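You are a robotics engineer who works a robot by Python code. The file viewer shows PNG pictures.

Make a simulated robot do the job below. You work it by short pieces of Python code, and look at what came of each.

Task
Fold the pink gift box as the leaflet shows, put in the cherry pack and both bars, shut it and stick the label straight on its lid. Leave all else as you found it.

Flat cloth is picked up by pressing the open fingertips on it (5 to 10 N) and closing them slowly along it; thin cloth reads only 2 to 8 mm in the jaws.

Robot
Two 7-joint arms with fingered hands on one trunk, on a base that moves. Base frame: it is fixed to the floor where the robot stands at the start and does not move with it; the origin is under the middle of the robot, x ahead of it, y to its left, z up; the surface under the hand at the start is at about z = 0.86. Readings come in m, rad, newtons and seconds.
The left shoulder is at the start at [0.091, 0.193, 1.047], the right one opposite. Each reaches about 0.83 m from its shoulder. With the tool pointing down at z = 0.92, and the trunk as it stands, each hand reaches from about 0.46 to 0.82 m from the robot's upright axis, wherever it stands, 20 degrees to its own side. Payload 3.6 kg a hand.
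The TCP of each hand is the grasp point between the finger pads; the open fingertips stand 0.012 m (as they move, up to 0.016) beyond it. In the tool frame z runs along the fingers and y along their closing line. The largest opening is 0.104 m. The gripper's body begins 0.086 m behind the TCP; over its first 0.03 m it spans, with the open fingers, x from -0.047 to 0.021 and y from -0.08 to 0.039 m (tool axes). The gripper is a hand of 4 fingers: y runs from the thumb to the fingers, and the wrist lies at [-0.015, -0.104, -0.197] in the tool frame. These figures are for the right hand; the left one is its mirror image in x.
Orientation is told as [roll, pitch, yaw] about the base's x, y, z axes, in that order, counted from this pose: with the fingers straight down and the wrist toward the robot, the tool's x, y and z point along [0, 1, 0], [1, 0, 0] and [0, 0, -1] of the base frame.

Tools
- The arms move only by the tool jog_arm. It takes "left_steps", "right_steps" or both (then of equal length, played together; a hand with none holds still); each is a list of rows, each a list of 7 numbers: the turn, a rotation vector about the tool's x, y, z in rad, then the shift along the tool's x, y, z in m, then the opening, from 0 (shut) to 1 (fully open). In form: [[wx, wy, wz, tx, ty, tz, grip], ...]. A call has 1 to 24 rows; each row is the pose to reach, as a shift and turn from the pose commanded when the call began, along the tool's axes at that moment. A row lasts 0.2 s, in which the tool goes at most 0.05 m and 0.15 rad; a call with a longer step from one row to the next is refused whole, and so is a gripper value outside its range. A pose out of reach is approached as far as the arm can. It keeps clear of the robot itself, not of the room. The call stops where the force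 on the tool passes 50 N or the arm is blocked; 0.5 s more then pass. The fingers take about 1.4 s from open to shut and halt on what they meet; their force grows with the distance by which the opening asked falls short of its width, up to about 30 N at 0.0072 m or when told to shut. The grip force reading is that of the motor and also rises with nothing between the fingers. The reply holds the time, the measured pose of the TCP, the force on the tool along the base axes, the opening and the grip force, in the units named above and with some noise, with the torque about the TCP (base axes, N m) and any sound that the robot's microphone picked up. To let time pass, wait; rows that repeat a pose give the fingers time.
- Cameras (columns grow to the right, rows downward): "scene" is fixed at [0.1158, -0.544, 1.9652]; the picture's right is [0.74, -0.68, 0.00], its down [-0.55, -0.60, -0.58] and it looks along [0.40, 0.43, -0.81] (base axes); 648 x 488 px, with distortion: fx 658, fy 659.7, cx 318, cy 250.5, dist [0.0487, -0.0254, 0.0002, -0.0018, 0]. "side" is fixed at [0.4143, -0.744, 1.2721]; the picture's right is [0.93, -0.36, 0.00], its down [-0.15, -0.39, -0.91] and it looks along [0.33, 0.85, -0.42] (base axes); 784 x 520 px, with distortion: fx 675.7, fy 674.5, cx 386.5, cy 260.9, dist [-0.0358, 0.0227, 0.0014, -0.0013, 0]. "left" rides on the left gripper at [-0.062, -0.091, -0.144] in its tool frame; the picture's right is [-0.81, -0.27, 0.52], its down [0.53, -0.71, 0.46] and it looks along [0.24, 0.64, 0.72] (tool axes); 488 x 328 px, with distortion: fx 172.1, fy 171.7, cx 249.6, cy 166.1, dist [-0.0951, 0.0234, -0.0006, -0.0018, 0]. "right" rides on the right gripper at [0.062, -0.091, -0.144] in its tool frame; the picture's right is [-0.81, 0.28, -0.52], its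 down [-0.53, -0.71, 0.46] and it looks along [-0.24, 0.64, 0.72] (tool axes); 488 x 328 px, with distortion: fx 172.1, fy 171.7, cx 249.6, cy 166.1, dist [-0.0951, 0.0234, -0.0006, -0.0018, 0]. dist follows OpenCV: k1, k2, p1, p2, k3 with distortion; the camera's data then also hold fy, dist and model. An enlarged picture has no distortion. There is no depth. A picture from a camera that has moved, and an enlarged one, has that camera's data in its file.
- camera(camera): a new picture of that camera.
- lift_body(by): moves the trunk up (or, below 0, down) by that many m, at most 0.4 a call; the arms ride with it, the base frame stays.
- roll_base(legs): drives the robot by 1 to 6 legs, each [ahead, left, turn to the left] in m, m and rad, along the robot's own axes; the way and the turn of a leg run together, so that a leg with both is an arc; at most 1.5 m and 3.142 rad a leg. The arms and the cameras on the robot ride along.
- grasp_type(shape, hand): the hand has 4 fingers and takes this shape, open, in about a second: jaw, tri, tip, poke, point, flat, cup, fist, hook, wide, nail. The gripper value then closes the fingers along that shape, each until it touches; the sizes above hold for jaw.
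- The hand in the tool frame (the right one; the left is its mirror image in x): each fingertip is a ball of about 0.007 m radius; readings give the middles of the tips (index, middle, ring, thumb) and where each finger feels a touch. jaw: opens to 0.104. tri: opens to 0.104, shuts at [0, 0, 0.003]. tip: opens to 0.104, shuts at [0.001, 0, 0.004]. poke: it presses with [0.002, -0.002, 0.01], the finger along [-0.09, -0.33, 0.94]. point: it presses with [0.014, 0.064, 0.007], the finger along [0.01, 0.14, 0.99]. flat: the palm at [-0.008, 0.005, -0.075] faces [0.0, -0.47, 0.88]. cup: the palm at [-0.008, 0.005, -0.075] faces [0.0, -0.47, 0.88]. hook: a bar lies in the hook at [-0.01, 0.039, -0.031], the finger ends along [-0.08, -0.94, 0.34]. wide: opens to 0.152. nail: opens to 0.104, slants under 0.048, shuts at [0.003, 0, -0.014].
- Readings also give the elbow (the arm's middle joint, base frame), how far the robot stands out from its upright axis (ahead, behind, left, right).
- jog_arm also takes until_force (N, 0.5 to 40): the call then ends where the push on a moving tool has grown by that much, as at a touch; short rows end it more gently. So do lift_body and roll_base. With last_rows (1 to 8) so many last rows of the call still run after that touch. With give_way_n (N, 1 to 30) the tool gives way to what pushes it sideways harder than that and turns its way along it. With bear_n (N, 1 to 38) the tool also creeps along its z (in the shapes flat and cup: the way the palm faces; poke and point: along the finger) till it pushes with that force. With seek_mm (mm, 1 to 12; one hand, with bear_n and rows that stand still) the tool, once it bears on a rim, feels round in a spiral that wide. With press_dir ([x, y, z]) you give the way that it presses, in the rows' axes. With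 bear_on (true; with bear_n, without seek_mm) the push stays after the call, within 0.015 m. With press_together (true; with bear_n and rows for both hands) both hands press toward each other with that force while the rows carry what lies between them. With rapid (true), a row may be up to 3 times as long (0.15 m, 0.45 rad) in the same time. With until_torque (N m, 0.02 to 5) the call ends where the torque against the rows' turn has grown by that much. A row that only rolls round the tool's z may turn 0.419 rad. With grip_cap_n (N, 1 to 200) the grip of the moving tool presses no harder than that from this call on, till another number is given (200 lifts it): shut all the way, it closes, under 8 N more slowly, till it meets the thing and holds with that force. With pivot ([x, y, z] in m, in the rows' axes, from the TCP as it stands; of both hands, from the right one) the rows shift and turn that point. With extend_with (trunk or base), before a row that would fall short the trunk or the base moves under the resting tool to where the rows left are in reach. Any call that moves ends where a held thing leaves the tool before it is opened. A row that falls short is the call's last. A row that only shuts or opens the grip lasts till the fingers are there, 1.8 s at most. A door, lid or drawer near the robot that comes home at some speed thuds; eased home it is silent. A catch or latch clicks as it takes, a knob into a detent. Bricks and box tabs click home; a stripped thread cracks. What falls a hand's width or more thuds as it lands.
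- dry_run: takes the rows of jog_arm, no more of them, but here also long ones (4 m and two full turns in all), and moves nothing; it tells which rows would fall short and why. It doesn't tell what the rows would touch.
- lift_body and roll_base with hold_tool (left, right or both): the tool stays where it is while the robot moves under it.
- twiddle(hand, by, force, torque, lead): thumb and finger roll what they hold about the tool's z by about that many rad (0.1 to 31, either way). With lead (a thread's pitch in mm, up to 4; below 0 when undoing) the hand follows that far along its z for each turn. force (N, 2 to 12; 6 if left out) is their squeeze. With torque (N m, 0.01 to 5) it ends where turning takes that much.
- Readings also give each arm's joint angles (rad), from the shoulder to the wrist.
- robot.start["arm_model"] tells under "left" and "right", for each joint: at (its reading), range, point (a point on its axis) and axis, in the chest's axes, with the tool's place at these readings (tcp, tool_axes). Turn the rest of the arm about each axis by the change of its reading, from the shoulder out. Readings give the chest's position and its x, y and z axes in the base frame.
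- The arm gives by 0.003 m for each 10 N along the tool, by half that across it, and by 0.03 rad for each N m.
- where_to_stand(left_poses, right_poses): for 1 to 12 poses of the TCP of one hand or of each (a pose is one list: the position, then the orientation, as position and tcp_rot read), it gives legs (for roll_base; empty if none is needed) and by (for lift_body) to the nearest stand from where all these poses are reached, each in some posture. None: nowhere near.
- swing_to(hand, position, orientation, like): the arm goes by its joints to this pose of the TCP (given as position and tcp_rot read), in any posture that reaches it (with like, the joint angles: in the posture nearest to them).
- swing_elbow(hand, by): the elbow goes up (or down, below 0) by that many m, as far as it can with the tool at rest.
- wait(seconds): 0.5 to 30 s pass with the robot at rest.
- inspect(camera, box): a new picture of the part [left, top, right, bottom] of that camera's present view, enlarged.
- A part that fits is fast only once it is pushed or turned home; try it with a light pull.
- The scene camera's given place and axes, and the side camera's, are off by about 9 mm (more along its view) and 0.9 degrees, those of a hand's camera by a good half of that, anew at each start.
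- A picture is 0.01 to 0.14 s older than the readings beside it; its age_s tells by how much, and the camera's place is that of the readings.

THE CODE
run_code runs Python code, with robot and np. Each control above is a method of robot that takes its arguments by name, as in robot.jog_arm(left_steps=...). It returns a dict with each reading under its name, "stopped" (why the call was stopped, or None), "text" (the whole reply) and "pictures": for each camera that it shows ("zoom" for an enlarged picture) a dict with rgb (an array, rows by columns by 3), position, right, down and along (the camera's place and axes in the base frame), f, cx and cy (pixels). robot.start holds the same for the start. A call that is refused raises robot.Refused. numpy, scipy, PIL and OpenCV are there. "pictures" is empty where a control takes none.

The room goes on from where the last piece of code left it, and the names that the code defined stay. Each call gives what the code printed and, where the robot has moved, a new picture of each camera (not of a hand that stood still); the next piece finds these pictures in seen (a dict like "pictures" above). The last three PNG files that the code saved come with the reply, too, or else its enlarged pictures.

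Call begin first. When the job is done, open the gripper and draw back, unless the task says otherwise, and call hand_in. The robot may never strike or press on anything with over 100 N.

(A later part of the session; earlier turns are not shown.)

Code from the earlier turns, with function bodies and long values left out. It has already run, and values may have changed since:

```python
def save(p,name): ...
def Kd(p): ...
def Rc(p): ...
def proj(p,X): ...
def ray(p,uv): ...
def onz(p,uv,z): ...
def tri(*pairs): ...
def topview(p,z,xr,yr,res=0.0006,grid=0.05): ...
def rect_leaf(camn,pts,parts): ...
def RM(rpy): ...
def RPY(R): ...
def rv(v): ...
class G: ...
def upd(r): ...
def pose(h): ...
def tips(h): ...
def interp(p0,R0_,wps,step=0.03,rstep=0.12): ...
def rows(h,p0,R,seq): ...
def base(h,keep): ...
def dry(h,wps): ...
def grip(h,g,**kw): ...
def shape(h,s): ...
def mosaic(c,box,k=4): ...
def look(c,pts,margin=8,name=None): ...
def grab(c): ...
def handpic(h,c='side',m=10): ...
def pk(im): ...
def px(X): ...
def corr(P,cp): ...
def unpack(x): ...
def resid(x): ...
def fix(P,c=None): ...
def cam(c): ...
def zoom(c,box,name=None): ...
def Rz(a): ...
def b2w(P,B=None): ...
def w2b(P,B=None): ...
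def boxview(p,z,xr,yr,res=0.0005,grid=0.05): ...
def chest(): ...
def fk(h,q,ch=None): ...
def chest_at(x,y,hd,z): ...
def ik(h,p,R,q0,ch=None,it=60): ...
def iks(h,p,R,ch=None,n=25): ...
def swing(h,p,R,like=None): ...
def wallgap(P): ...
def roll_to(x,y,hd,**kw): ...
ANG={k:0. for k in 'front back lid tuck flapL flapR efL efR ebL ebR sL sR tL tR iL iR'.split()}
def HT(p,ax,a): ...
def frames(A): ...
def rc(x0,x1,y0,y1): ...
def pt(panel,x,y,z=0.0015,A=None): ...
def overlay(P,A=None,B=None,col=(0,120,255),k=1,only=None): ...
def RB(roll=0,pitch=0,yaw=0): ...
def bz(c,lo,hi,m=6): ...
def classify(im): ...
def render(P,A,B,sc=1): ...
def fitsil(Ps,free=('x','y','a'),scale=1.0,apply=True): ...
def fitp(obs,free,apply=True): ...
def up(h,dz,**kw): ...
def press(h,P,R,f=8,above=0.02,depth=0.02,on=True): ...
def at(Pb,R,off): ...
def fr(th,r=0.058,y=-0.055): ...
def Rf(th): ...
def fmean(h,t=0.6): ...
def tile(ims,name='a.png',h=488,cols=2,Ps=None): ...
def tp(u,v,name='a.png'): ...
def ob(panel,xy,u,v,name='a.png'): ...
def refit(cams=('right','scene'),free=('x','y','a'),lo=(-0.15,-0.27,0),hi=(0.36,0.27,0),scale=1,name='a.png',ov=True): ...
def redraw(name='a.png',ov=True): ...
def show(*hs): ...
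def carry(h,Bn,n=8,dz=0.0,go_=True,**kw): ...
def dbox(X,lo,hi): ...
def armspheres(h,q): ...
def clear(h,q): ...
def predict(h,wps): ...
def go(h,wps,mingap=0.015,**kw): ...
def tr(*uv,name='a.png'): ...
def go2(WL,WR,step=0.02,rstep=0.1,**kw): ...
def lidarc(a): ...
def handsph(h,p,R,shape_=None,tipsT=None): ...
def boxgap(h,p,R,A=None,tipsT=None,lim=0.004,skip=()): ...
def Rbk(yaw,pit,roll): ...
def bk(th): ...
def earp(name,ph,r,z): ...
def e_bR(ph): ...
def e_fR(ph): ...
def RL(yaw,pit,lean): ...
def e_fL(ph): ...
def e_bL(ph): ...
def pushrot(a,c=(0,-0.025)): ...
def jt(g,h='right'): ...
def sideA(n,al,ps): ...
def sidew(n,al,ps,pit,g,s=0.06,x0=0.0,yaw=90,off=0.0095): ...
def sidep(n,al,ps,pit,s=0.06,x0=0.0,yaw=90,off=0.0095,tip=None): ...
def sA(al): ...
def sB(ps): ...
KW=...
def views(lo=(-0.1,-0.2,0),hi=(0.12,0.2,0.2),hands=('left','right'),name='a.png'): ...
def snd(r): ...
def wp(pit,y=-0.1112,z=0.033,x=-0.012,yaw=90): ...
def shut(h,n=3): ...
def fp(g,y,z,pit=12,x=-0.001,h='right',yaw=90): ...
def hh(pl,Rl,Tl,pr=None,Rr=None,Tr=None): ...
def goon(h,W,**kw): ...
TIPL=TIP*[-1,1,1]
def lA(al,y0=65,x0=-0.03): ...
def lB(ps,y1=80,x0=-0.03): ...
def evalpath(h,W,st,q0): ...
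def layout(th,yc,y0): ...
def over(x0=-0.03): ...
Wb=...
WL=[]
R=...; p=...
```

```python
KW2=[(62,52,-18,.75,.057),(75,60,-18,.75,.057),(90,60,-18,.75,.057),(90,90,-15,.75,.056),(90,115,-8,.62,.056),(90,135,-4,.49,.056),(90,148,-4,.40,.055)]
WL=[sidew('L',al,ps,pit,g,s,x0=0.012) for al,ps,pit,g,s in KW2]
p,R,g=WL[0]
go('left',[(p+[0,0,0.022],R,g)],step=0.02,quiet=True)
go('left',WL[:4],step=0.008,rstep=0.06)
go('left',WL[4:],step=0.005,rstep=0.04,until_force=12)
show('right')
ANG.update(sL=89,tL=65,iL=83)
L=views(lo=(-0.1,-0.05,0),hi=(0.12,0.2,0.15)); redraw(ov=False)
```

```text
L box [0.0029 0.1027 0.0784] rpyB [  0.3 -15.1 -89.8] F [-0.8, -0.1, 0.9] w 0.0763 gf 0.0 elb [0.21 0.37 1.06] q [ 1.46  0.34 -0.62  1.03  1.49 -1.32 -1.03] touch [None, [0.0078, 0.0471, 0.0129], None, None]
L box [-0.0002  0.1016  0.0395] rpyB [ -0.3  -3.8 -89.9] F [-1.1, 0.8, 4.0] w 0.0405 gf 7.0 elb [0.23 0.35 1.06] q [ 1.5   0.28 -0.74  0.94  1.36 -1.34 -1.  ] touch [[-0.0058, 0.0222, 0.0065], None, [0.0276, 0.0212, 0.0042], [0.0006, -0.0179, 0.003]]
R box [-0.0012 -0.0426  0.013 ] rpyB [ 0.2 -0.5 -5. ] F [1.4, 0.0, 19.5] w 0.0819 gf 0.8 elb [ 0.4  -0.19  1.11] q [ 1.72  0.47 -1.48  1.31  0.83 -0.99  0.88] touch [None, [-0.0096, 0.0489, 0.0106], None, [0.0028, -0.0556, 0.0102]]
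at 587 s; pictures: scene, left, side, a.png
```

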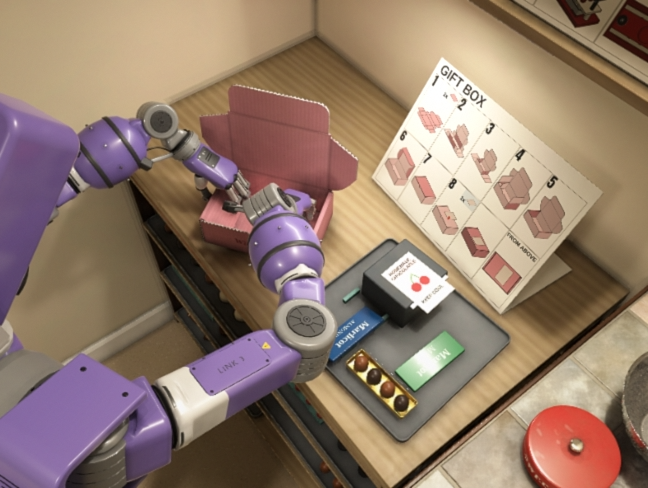

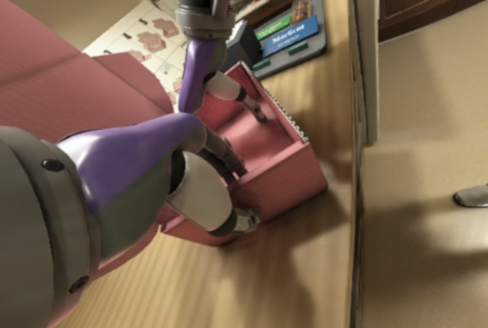

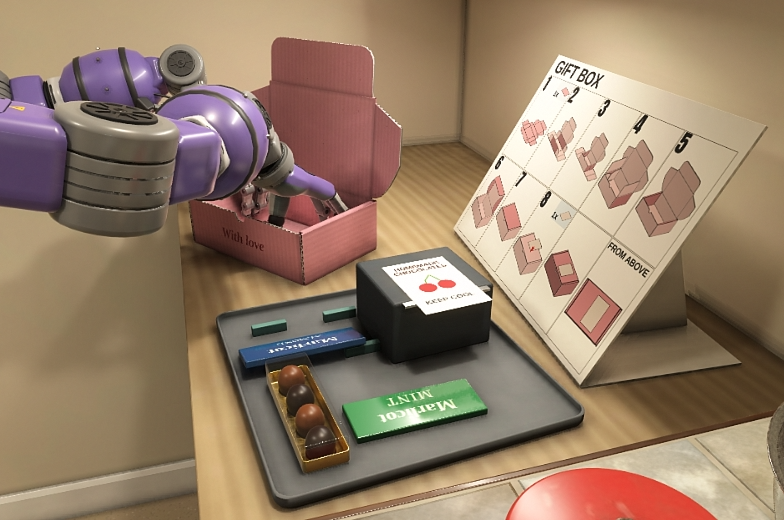

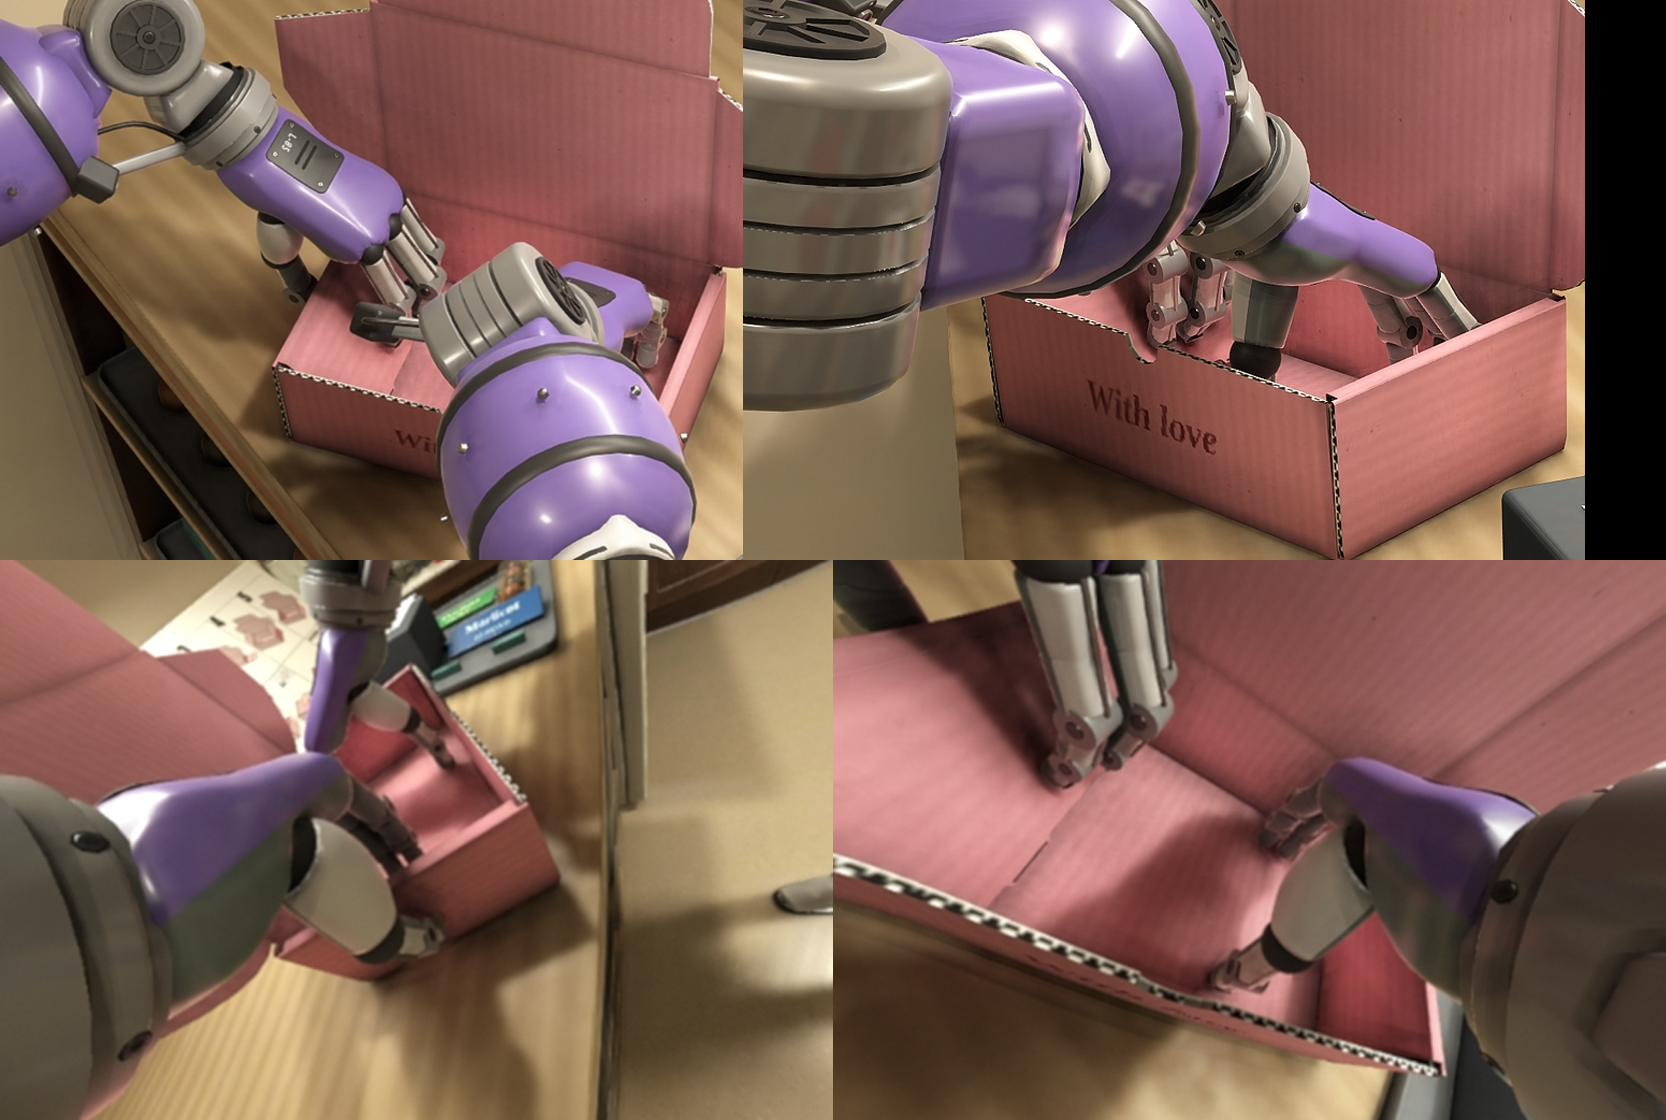

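```python
p,R=pose('left'); print(np.round(w2b(p+np.array(G.st['left_fingertips'])@R.T),4))
def fl(g,y,z,pit=-2,x=0.012): return (*at((x,y,z),RB(0,pit,-90),jt(g,'left')[1]),g)
for y,z in ((0.081,0.031),(0.090,0.026)):
    r=go('left',[fl(0.40,y,z)],step=0.002,until_force=9); print(snd(r))
    if r['stopped']: break
show('right')
L=[bz('right',(-0.07,0.08,0),(0.07,0.12,0.08)),bz('scene',(-0.085,0.09,0.0),(-0.05,0.125,0.085)),bz('left',(-0.085,0.09,0.05),(-0.05,0.125,0.085)),bz('side',(-0.085,0.09,0.0),(-0.05,0.125,0.085))]
tile(L)
```

```text
[[-0.0069  0.0739  0.0379]
 [ 0.0111  0.0731  0.0378]
 [ 0.0269  0.0757  0.0397]
 [-0.0008  0.1257  0.0363]]
L box [0.0013 0.1041 0.0352] rpyB [  0.3  -3.  -90. ] F [0.8, -0.4, 1.6] w 0.0421 gf 0.0 elb [0.22 0.36 1.06] q [ 1.5   0.29 -0.74  0.95  1.35 -1.33 -0.99] touch [[-0.0061, 0.0225, 0.0072], [0.0115, 0.023, 0.0074], None, None]
   >> stopped in row 5 (left hand): the held thing left the tool; the commanded pose is now the measured one []
[]
R box [-0.0011 -0.0426  0.013 ] rpyB [ 0.2 -0.5 -5. ] F [0.1, -0.7, 19.5] w 0.0819 gf 1.0 elb [ 0.4  -0.19  1.11] q [ 1.72  0.47 -1.48  1.31  0.83 -0.99  0.89] touch [None, [-0.0106, 0.0478, 0.0109], None, [0.0028, -0.0563, 0.0097]]
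   >> stopped in row 5 (left hand): the held thing left the tool; the commanded pose is now the measured one []
at 589 s; pictures: scene, left, side, a.png
```

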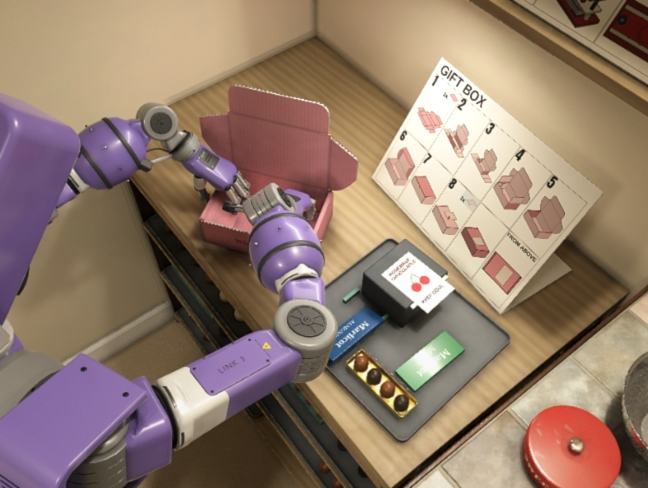

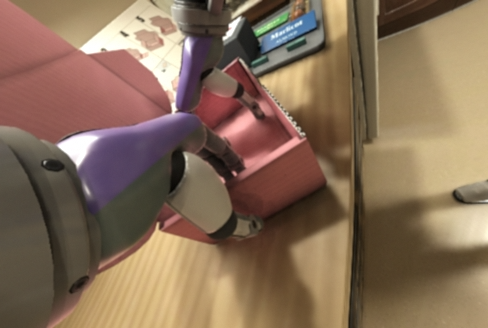

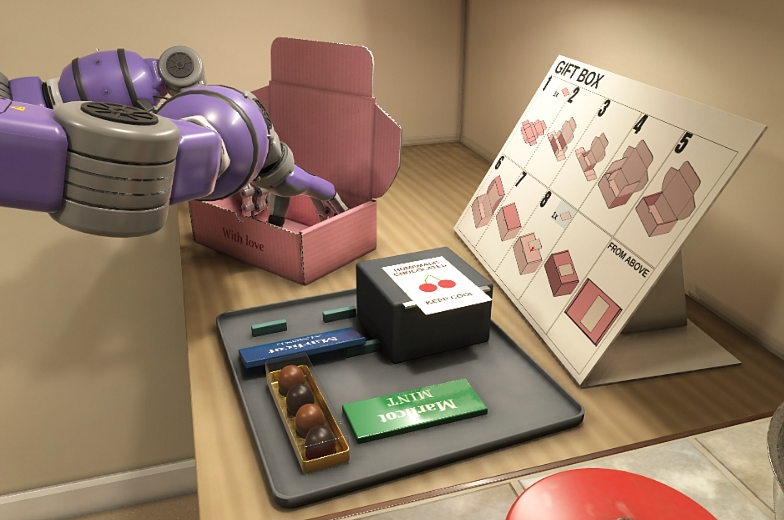

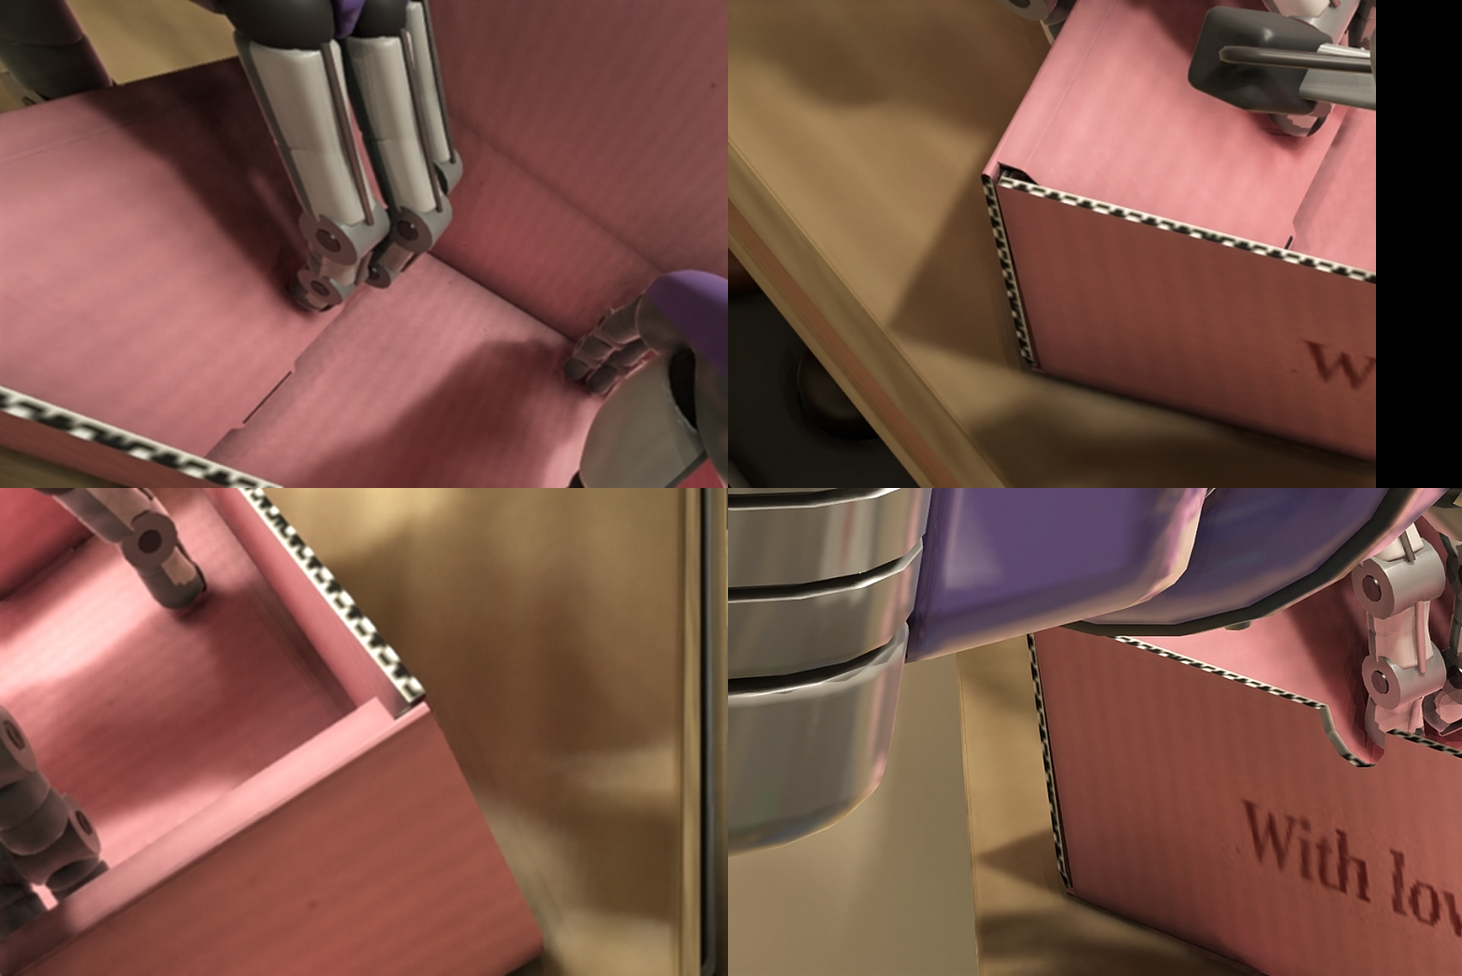

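```python
for y,z in ((0.083,0.029),(0.090,0.025),(0.096,0.023),(0.101,0.022)):
    r=go('left',[fl(0.40,y,z,pit=0)],step=0.002,until_force=8); print(snd(r))
    if r['stopped'] or snd(r): break
p,R=pose('left'); print(np.round(w2b(p+np.array(G.st['left_fingertips'])@R.T),4))
show('right')
L=[bz('right',(-0.07,0.08,0),(0.07,0.12,0.08)),bz('scene',(-0.085,0.09,0.0),(-0.05,0.125,0.085)),bz('left',(-0.085,0.09,0.05),(-0.05,0.125,0.085)),bz('right',(-0.06,0.1,0),(-0.015,0.115,0.012))]
tile(L)
```

```text
L box [-0.0002  0.1104  0.0333] rpyB [ -0.2  -0.1 -89.8] F [2.4, -1.6, 0.9] w 0.0422 gf 0.1 elb [0.23 0.35 1.07] q [ 1.52  0.29 -0.76  0.94  1.32 -1.36 -0.97] touch [[-0.006, 0.0236, 0.0074], [0.0106, 0.0226, 0.007], None, None]
[]
L box [0.0015 0.1154 0.0303] rpyB [ -0.2  -0.2 -90.1] F [2.7, -3.9, 0.8] w 0.0428 gf 0.1 elb [0.23 0.36 1.06] q [ 1.51  0.3  -0.76  0.94  1.33 -1.36 -0.99] touch [[-0.0058, 0.0229, 0.0049], [0.0112, 0.0227, 0.0058], None, None]
[]
L box [0.0007 0.1181 0.0292] rpyB [  0.5  -0.3 -90.3] F [4.9, -5.0, 1.1] w 0.0411 gf 0.1 elb [0.22 0.36 1.06] q [ 1.5   0.3  -0.75  0.96  1.33 -1.36 -0.99] touch [[-0.0061, 0.0225, 0.006], [0.0105, 0.0218, 0.0048], None, None]
   >> stopped in row 5 (left hand): the force on the tool changed by as much as was asked; the commanded pose now lies on the row's line, as far along as the tool got []
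[]
[[-0.0058  0.0911  0.0249]
 [ 0.0115  0.0907  0.0258]
 [ 0.0281  0.0897  0.0297]
 [ 0.0011  0.1472  0.026 ]]
R box [-0.0015 -0.0432  0.0133] rpyB [ 0.3 -0.5 -4.9] F [-1.1, 1.2, 20.3] w 0.0819 gf 0.5 elb [ 0.4  -0.19  1.11] q [ 1.72  0.47 -1.48  1.31  0.83 -0.99  0.89] touch [None, [-0.0111, 0.0489, 0.0116], None, [0.0028, -0.0559, 0.0099]]
   >> stopped in row 5 (left hand): the force on the tool changed by as much as was asked; the commanded pose now lies on the row's line, as far along as the tool got []
at 593 s; pictures: scene, left, side, a.png
```

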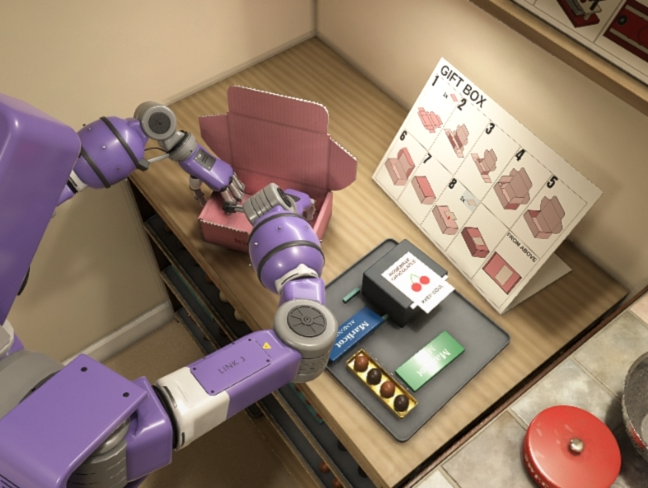

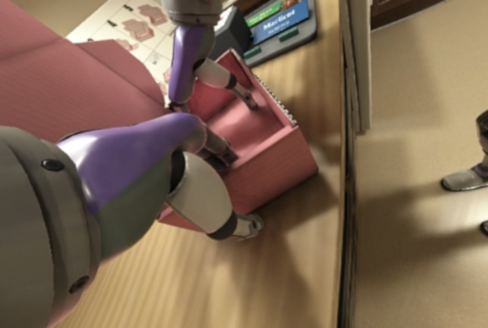

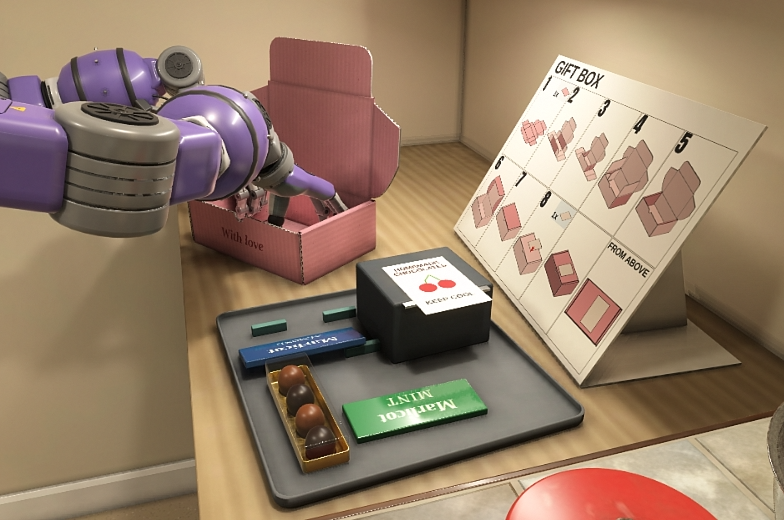

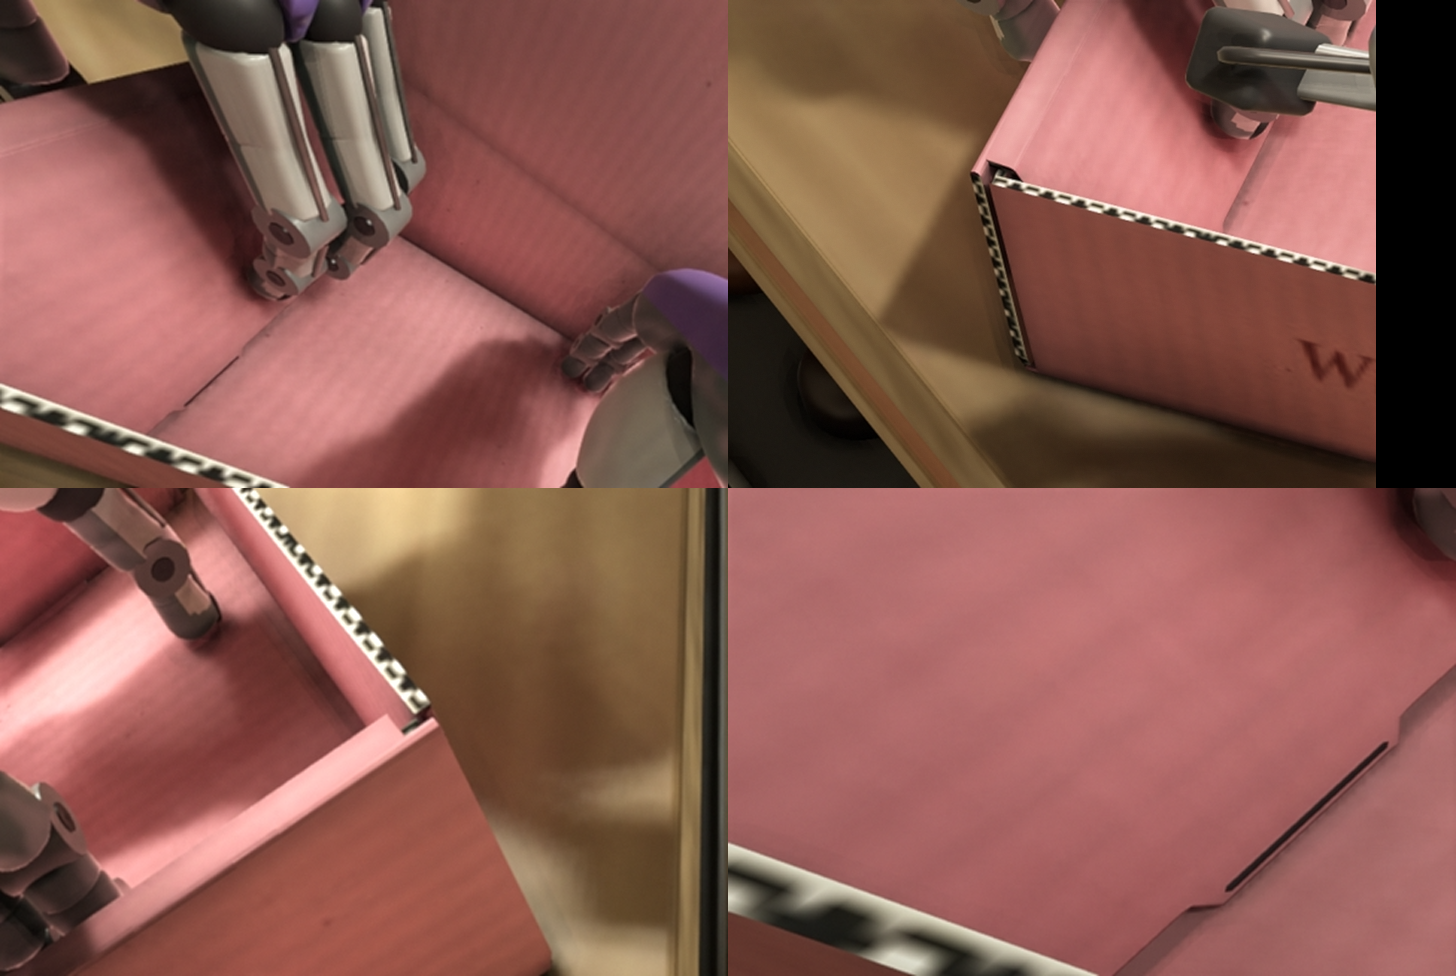

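```python
p,R=pose('right'); go('right',[(p,R)]*3,bear_n=32,bear_on=True)
for y,z in ((0.096,0.0265),(0.100,0.027),(0.104,0.026)):
    r=go('left',[fl(0.40,y,z,pit=0)],step=0.0015,until_force=9); print(snd(r))
    if r['stopped'] or snd(r) or np.hypot(*r['left_contact_force'][:2])>15: break
p,R=pose('left'); print(np.round(w2b(p+np.array(G.st['left_fingertips'])@R.T),4))
show('right')
L=[bz('right',(-0.07,0.08,0),(0.07,0.12,0.08)),bz('scene',(-0.085,0.09,0.0),(-0.05,0.125,0.085)),bz('left',(-0.085,0.09,0.05),(-0.05,0.125,0.085)),bz('right',(-0.06,0.1,0),(-0.015,0.115,0.012))]
tile(L)
```

```text
R box [-0.0015 -0.042   0.0127] rpyB [ 0.3 -0.6 -5. ] F [-0.4, 0.4, 31.6] w 0.0817 gf 0.8 elb [ 0.4  -0.18  1.11] q [ 1.72  0.46 -1.48  1.3   0.83 -0.98  0.88] touch [[0.0089, 0.0521, 0.0117], [-0.0121, 0.0472, 0.011], None, [0.0031, -0.0572, 0.0099]]
L box [0.0014 0.1198 0.031 ] rpyB [ -0.2   0.2 -90.1] F [4.1, -9.3, 1.2] w 0.0439 gf 0.1 elb [0.23 0.36 1.06] q [ 1.51  0.3  -0.75  0.94  1.33 -1.37 -0.99] touch [[-0.0061, 0.0254, 0.0062], [0.0116, 0.0256, 0.0058], [0.0275, 0.0243, 0.002], None]
[]
L box [0.0005 0.1278 0.032 ] rpyB [ -0.1  -0.6 -90.1] F [9.3, -14.5, -1.4] w 0.0429 gf 0.1 elb [0.22 0.36 1.06] q [ 1.49  0.32 -0.74  0.97  1.34 -1.37 -1.  ] touch [[-0.0053, 0.0249, 0.005], [0.0113, 0.0251, 0.0049], [0.0275, 0.0241, 0.002], None]
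[]
[[-0.0056  0.0991  0.029 ]
 [ 0.0112  0.0987  0.0282]
 [ 0.0275  0.0981  0.0323]
 [ 0.0008  0.1569  0.0286]]
R box [-0.0007 -0.0393  0.0128] rpyB [ 0.5 -0.7 -4.6] F [-0.6, 5.9, 30.6] w 0.0816 gf 1.0 elb [ 0.4  -0.18  1.11] q [ 1.72  0.46 -1.48  1.3   0.83 -0.98  0.88] touch [[0.0106, 0.0524, 0.011], [-0.0108, 0.0478, 0.0096], None, [-0.0003, -0.0572, 0.0097]]
at 597 s; pictures: scene, right, left, side, a.png
```

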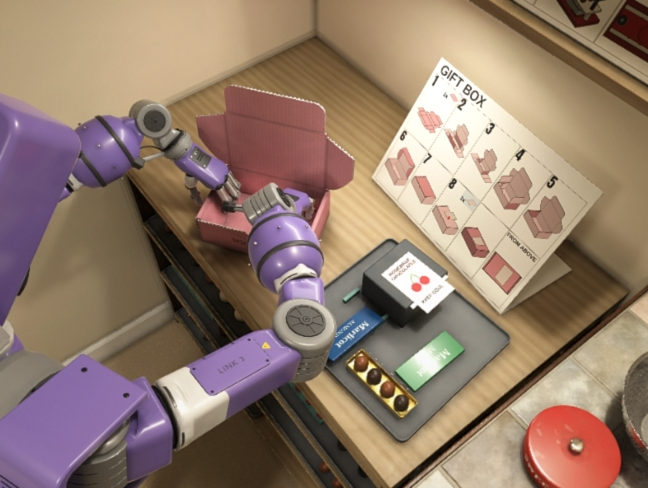

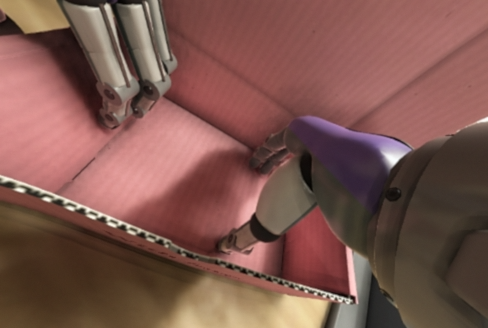

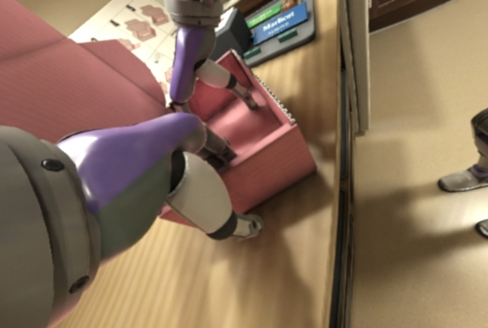

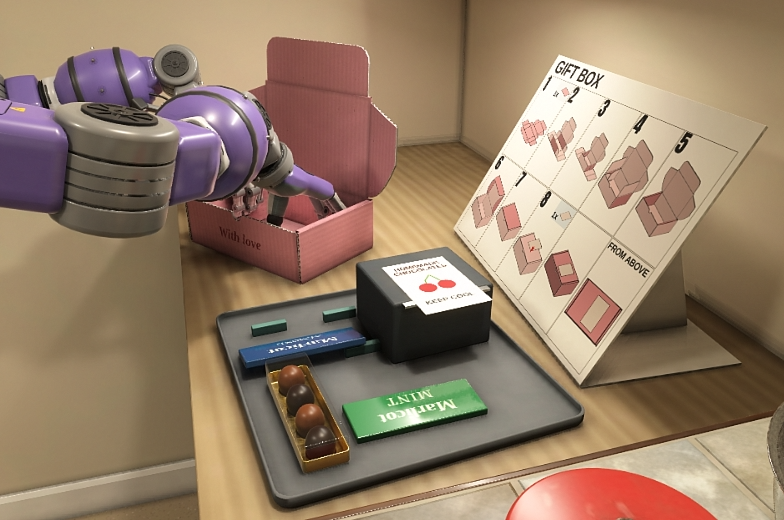

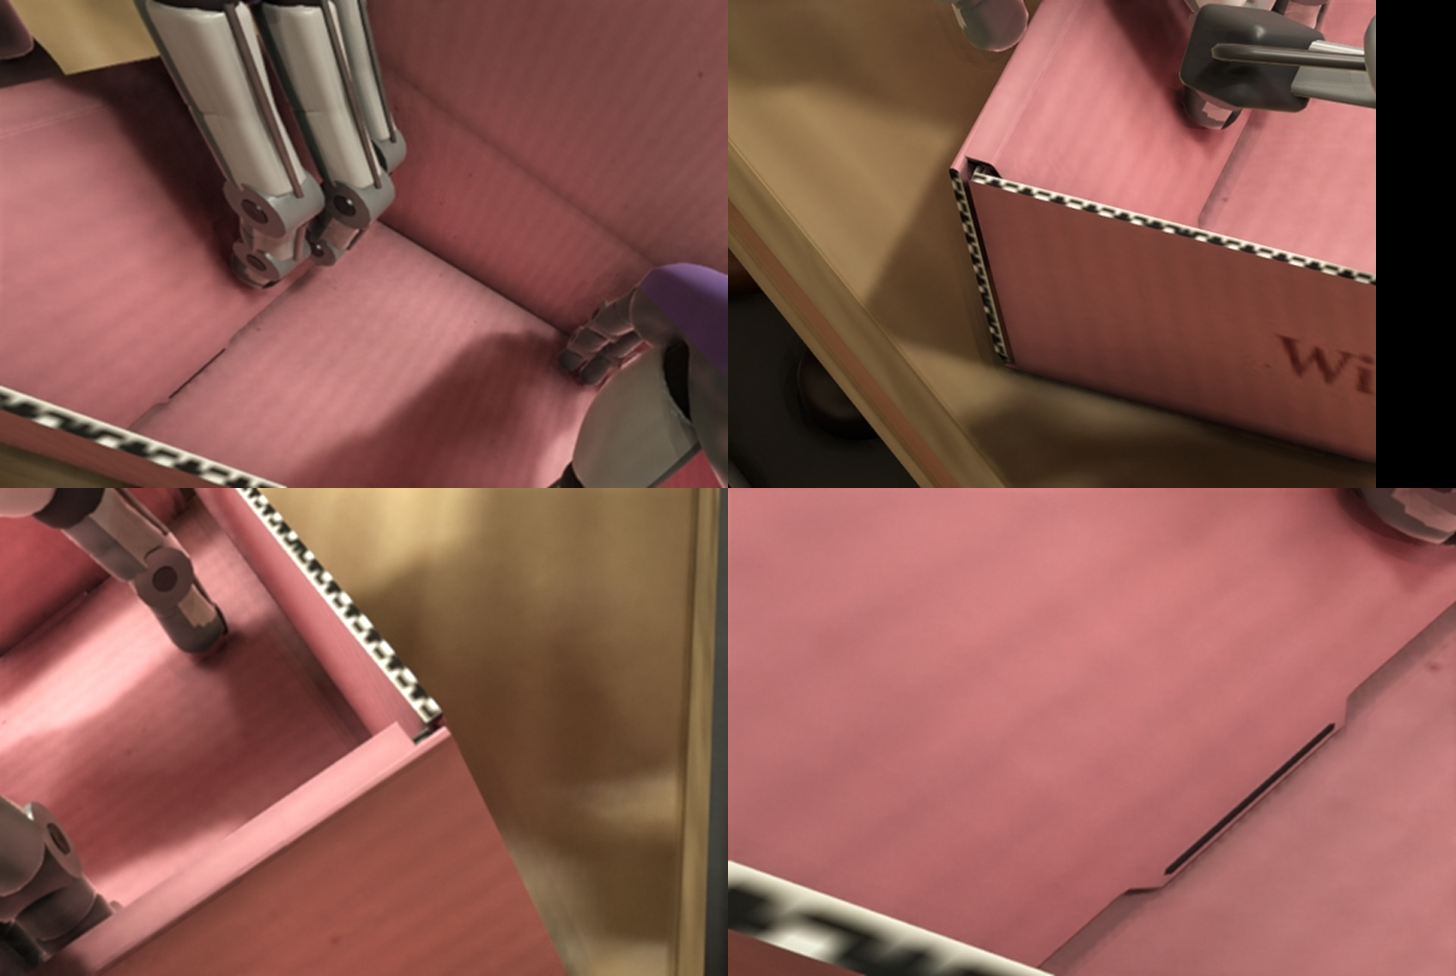

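```python
G.B[:2]=b2w([0,0.0062,0])[:2]
r=go('left',[fl(0.40,0.0935,0.025,pit=-3),fl(0.30,0.0935,0.025,pit=-4),fl(0.21,0.0935,0.025,pit=-4)],step=0.002); print(snd(r))
def ratchet(h,n=3,yo=0.1185,x=0.001,pit=-4):
    sg=1 if h=='left' else -1
    for i in range(n):
        r=shut(h); show(h)
        w=r[h+'_grip_width']
        if snd(r) or w<0.008: return r
        p,R=pose(h); pb=w2b(p); pb[1]=sg*(yo-w/2*0.8-0.001); pb[0]=x
        if i<n-1:
            r=go(h,[(b2w(pb),RB(0,pit,-sg*90),max(0,(w-0.0005)/0.104))]*3,quiet=True); print('ease',r[h+'_grip_width'],r[h+'_grip_force'],snd(r))
            if snd(r): return r
ratchet('left',2)
L=[bz('right',(-0.07,0.08,0),(0.07,0.12,0.08)),bz('scene',(-0.085,0.09,0.0),(-0.05,0.125,0.085)),bz('left',(-0.085,0.09,0.05),(-0.05,0.125,0.085)),bz('right',(-0.06,0.1,0),(-0.015,0.115,0.012))]
tile(L)
```

```text
L box [0.0005 0.1204 0.0277] rpyB [  0.1  -3.2 -89.8] F [-3.8, 1.8, 3.9] w 0.0216 gf 13.6 elb [0.22 0.36 1.06] q [ 1.47  0.33 -0.72  0.97  1.36 -1.34 -1.02] touch [[-0.0056, 0.0106, 0.0018], [0.0102, 0.0113, 0.0021], None, [-0.0021, 0.002, -0.0023]]
[]
shut w 0.0152 29.9 [-2.5, 0.0, 3.4] ['heard: click, click, click, click']
L box [0.0021 0.1189 0.0283] rpyB [  0.2  -3.3 -89.8] F [-2.5, 0.0, 3.4] w 0.0152 gf 29.9 elb [0.21 0.36 1.05] q [ 1.47  0.33 -0.72  0.97  1.36 -1.34 -1.03] touch [[-0.006, 0.0102, 0.0024], [0.0101, 0.0106, 0.0028], [0.0268, 0.0112, -0.0009], [-0.0014, 0.0015, -0.002]]
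   >> None ['heard: click, click, click, click']
at 601 s; pictures: scene, left, side, a.png
```

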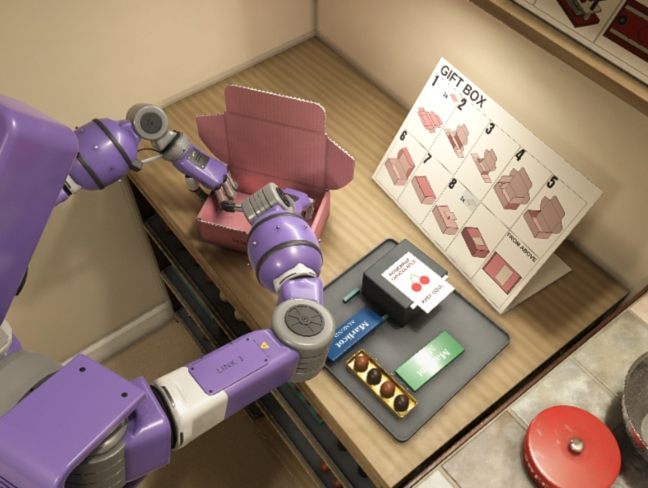

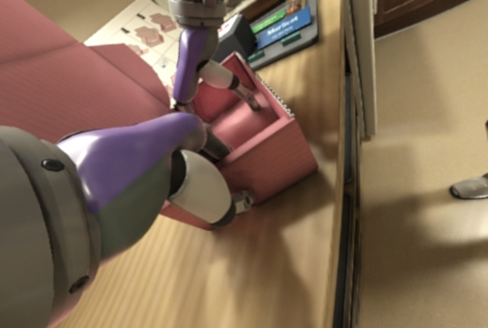

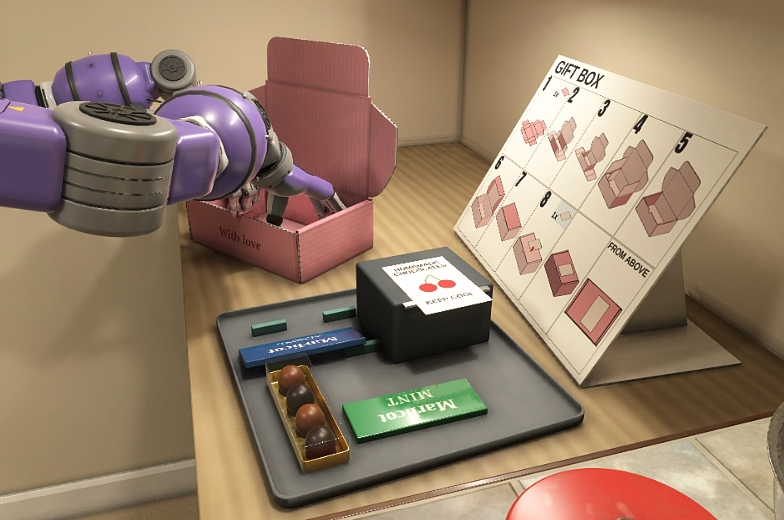

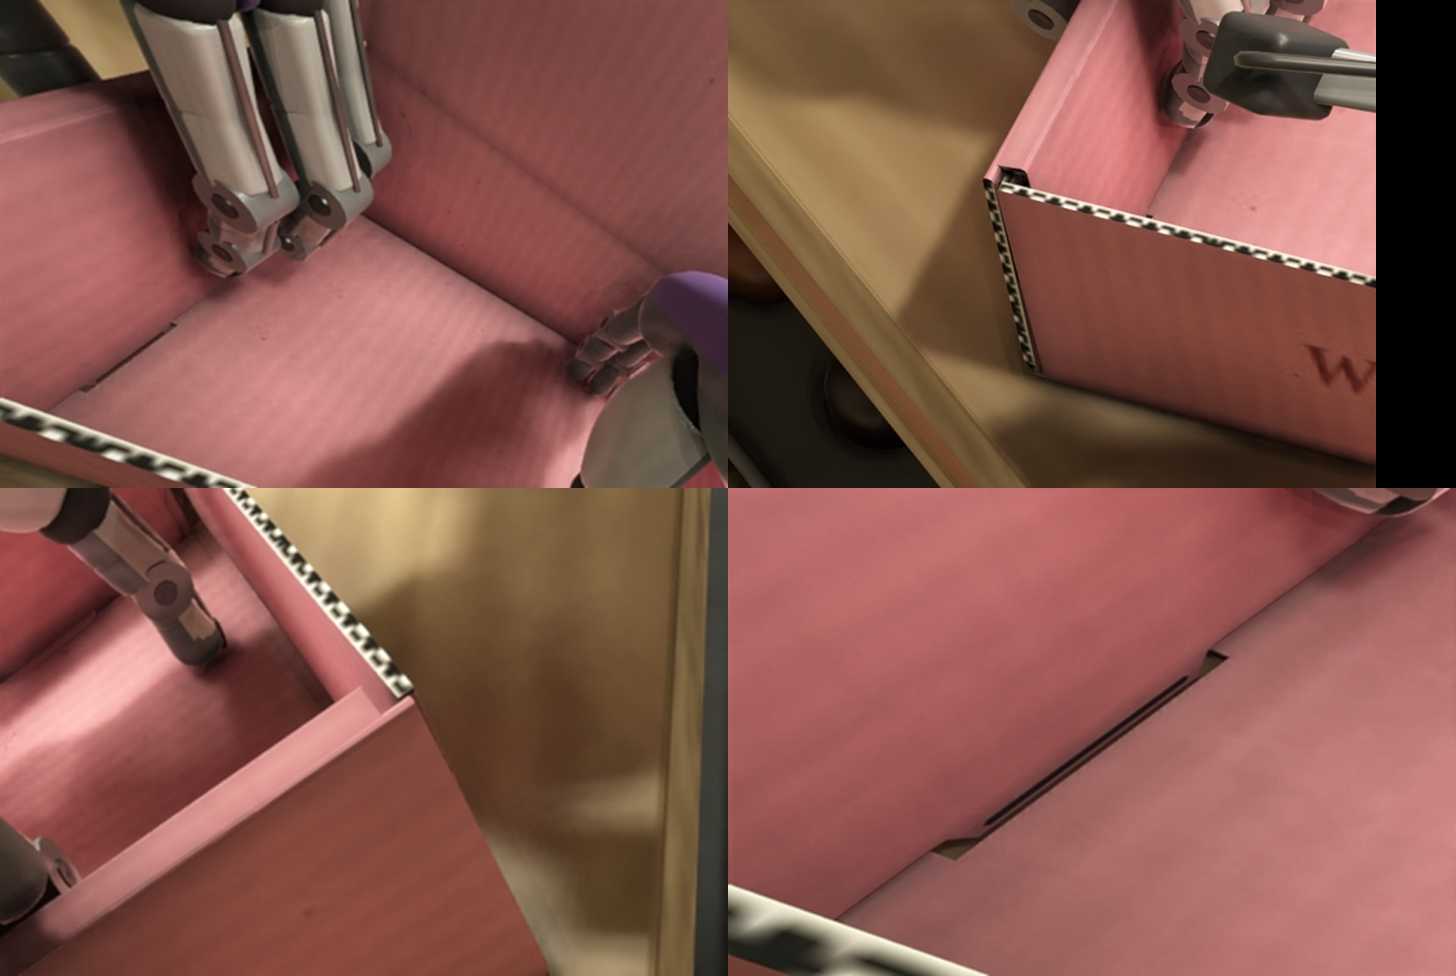

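```python
p,R=pose('left'); pb=w2b(p); pb[1]=0.113
r=go('left',[(b2w(pb),R,0.3)],step=0.002); print(snd(r))
r=upd(robot.wait(seconds=1.0)); print(snd(r)); show()
L=[bz('right',(-0.06,0.1,0),(-0.015,0.115,0.012)),bz('left',(-0.06,-0.115,0),(0.06,-0.1,0.02)),bz('side',(-0.08,-0.125,0.06),(0.08,-0.1,0.085)),bz('scene',(-0.085,0.09,0.0),(-0.05,0.125,0.085))]
tile(L)
```

```text
L box [0.0031 0.1118 0.0252] rpyB [  0.3  -3.1 -89.8] F [0.0, -0.3, 0.6] w 0.0319 gf 0.1 elb [0.22 0.36 1.06] q [ 1.48  0.3  -0.72  0.94  1.35 -1.33 -1.03] touch None
[]
[]
L box [0.0031 0.112  0.0251] rpyB [  0.2  -3.  -89.7] F [-0.5, -0.3, -0.3] w 0.0319 gf 0.1 elb [0.22 0.36 1.05] q [ 1.48  0.31 -0.72  0.94  1.35 -1.33 -1.03] touch None
R box [-0.0008 -0.0453  0.0128] rpyB [ 0.6 -0.6 -4.8] F [-1.7, 3.1, 30.9] w 0.0816 gf 0.7 elb [ 0.4  -0.18  1.11] q [ 1.72  0.46 -1.48  1.3   0.83 -0.98  0.88] touch [[0.0094, 0.053, 0.0114], [-0.0108, 0.0475, 0.0118], None, [0.0014, -0.057, 0.0104]]
at 603 s; pictures: scene, left, side, a.png
```

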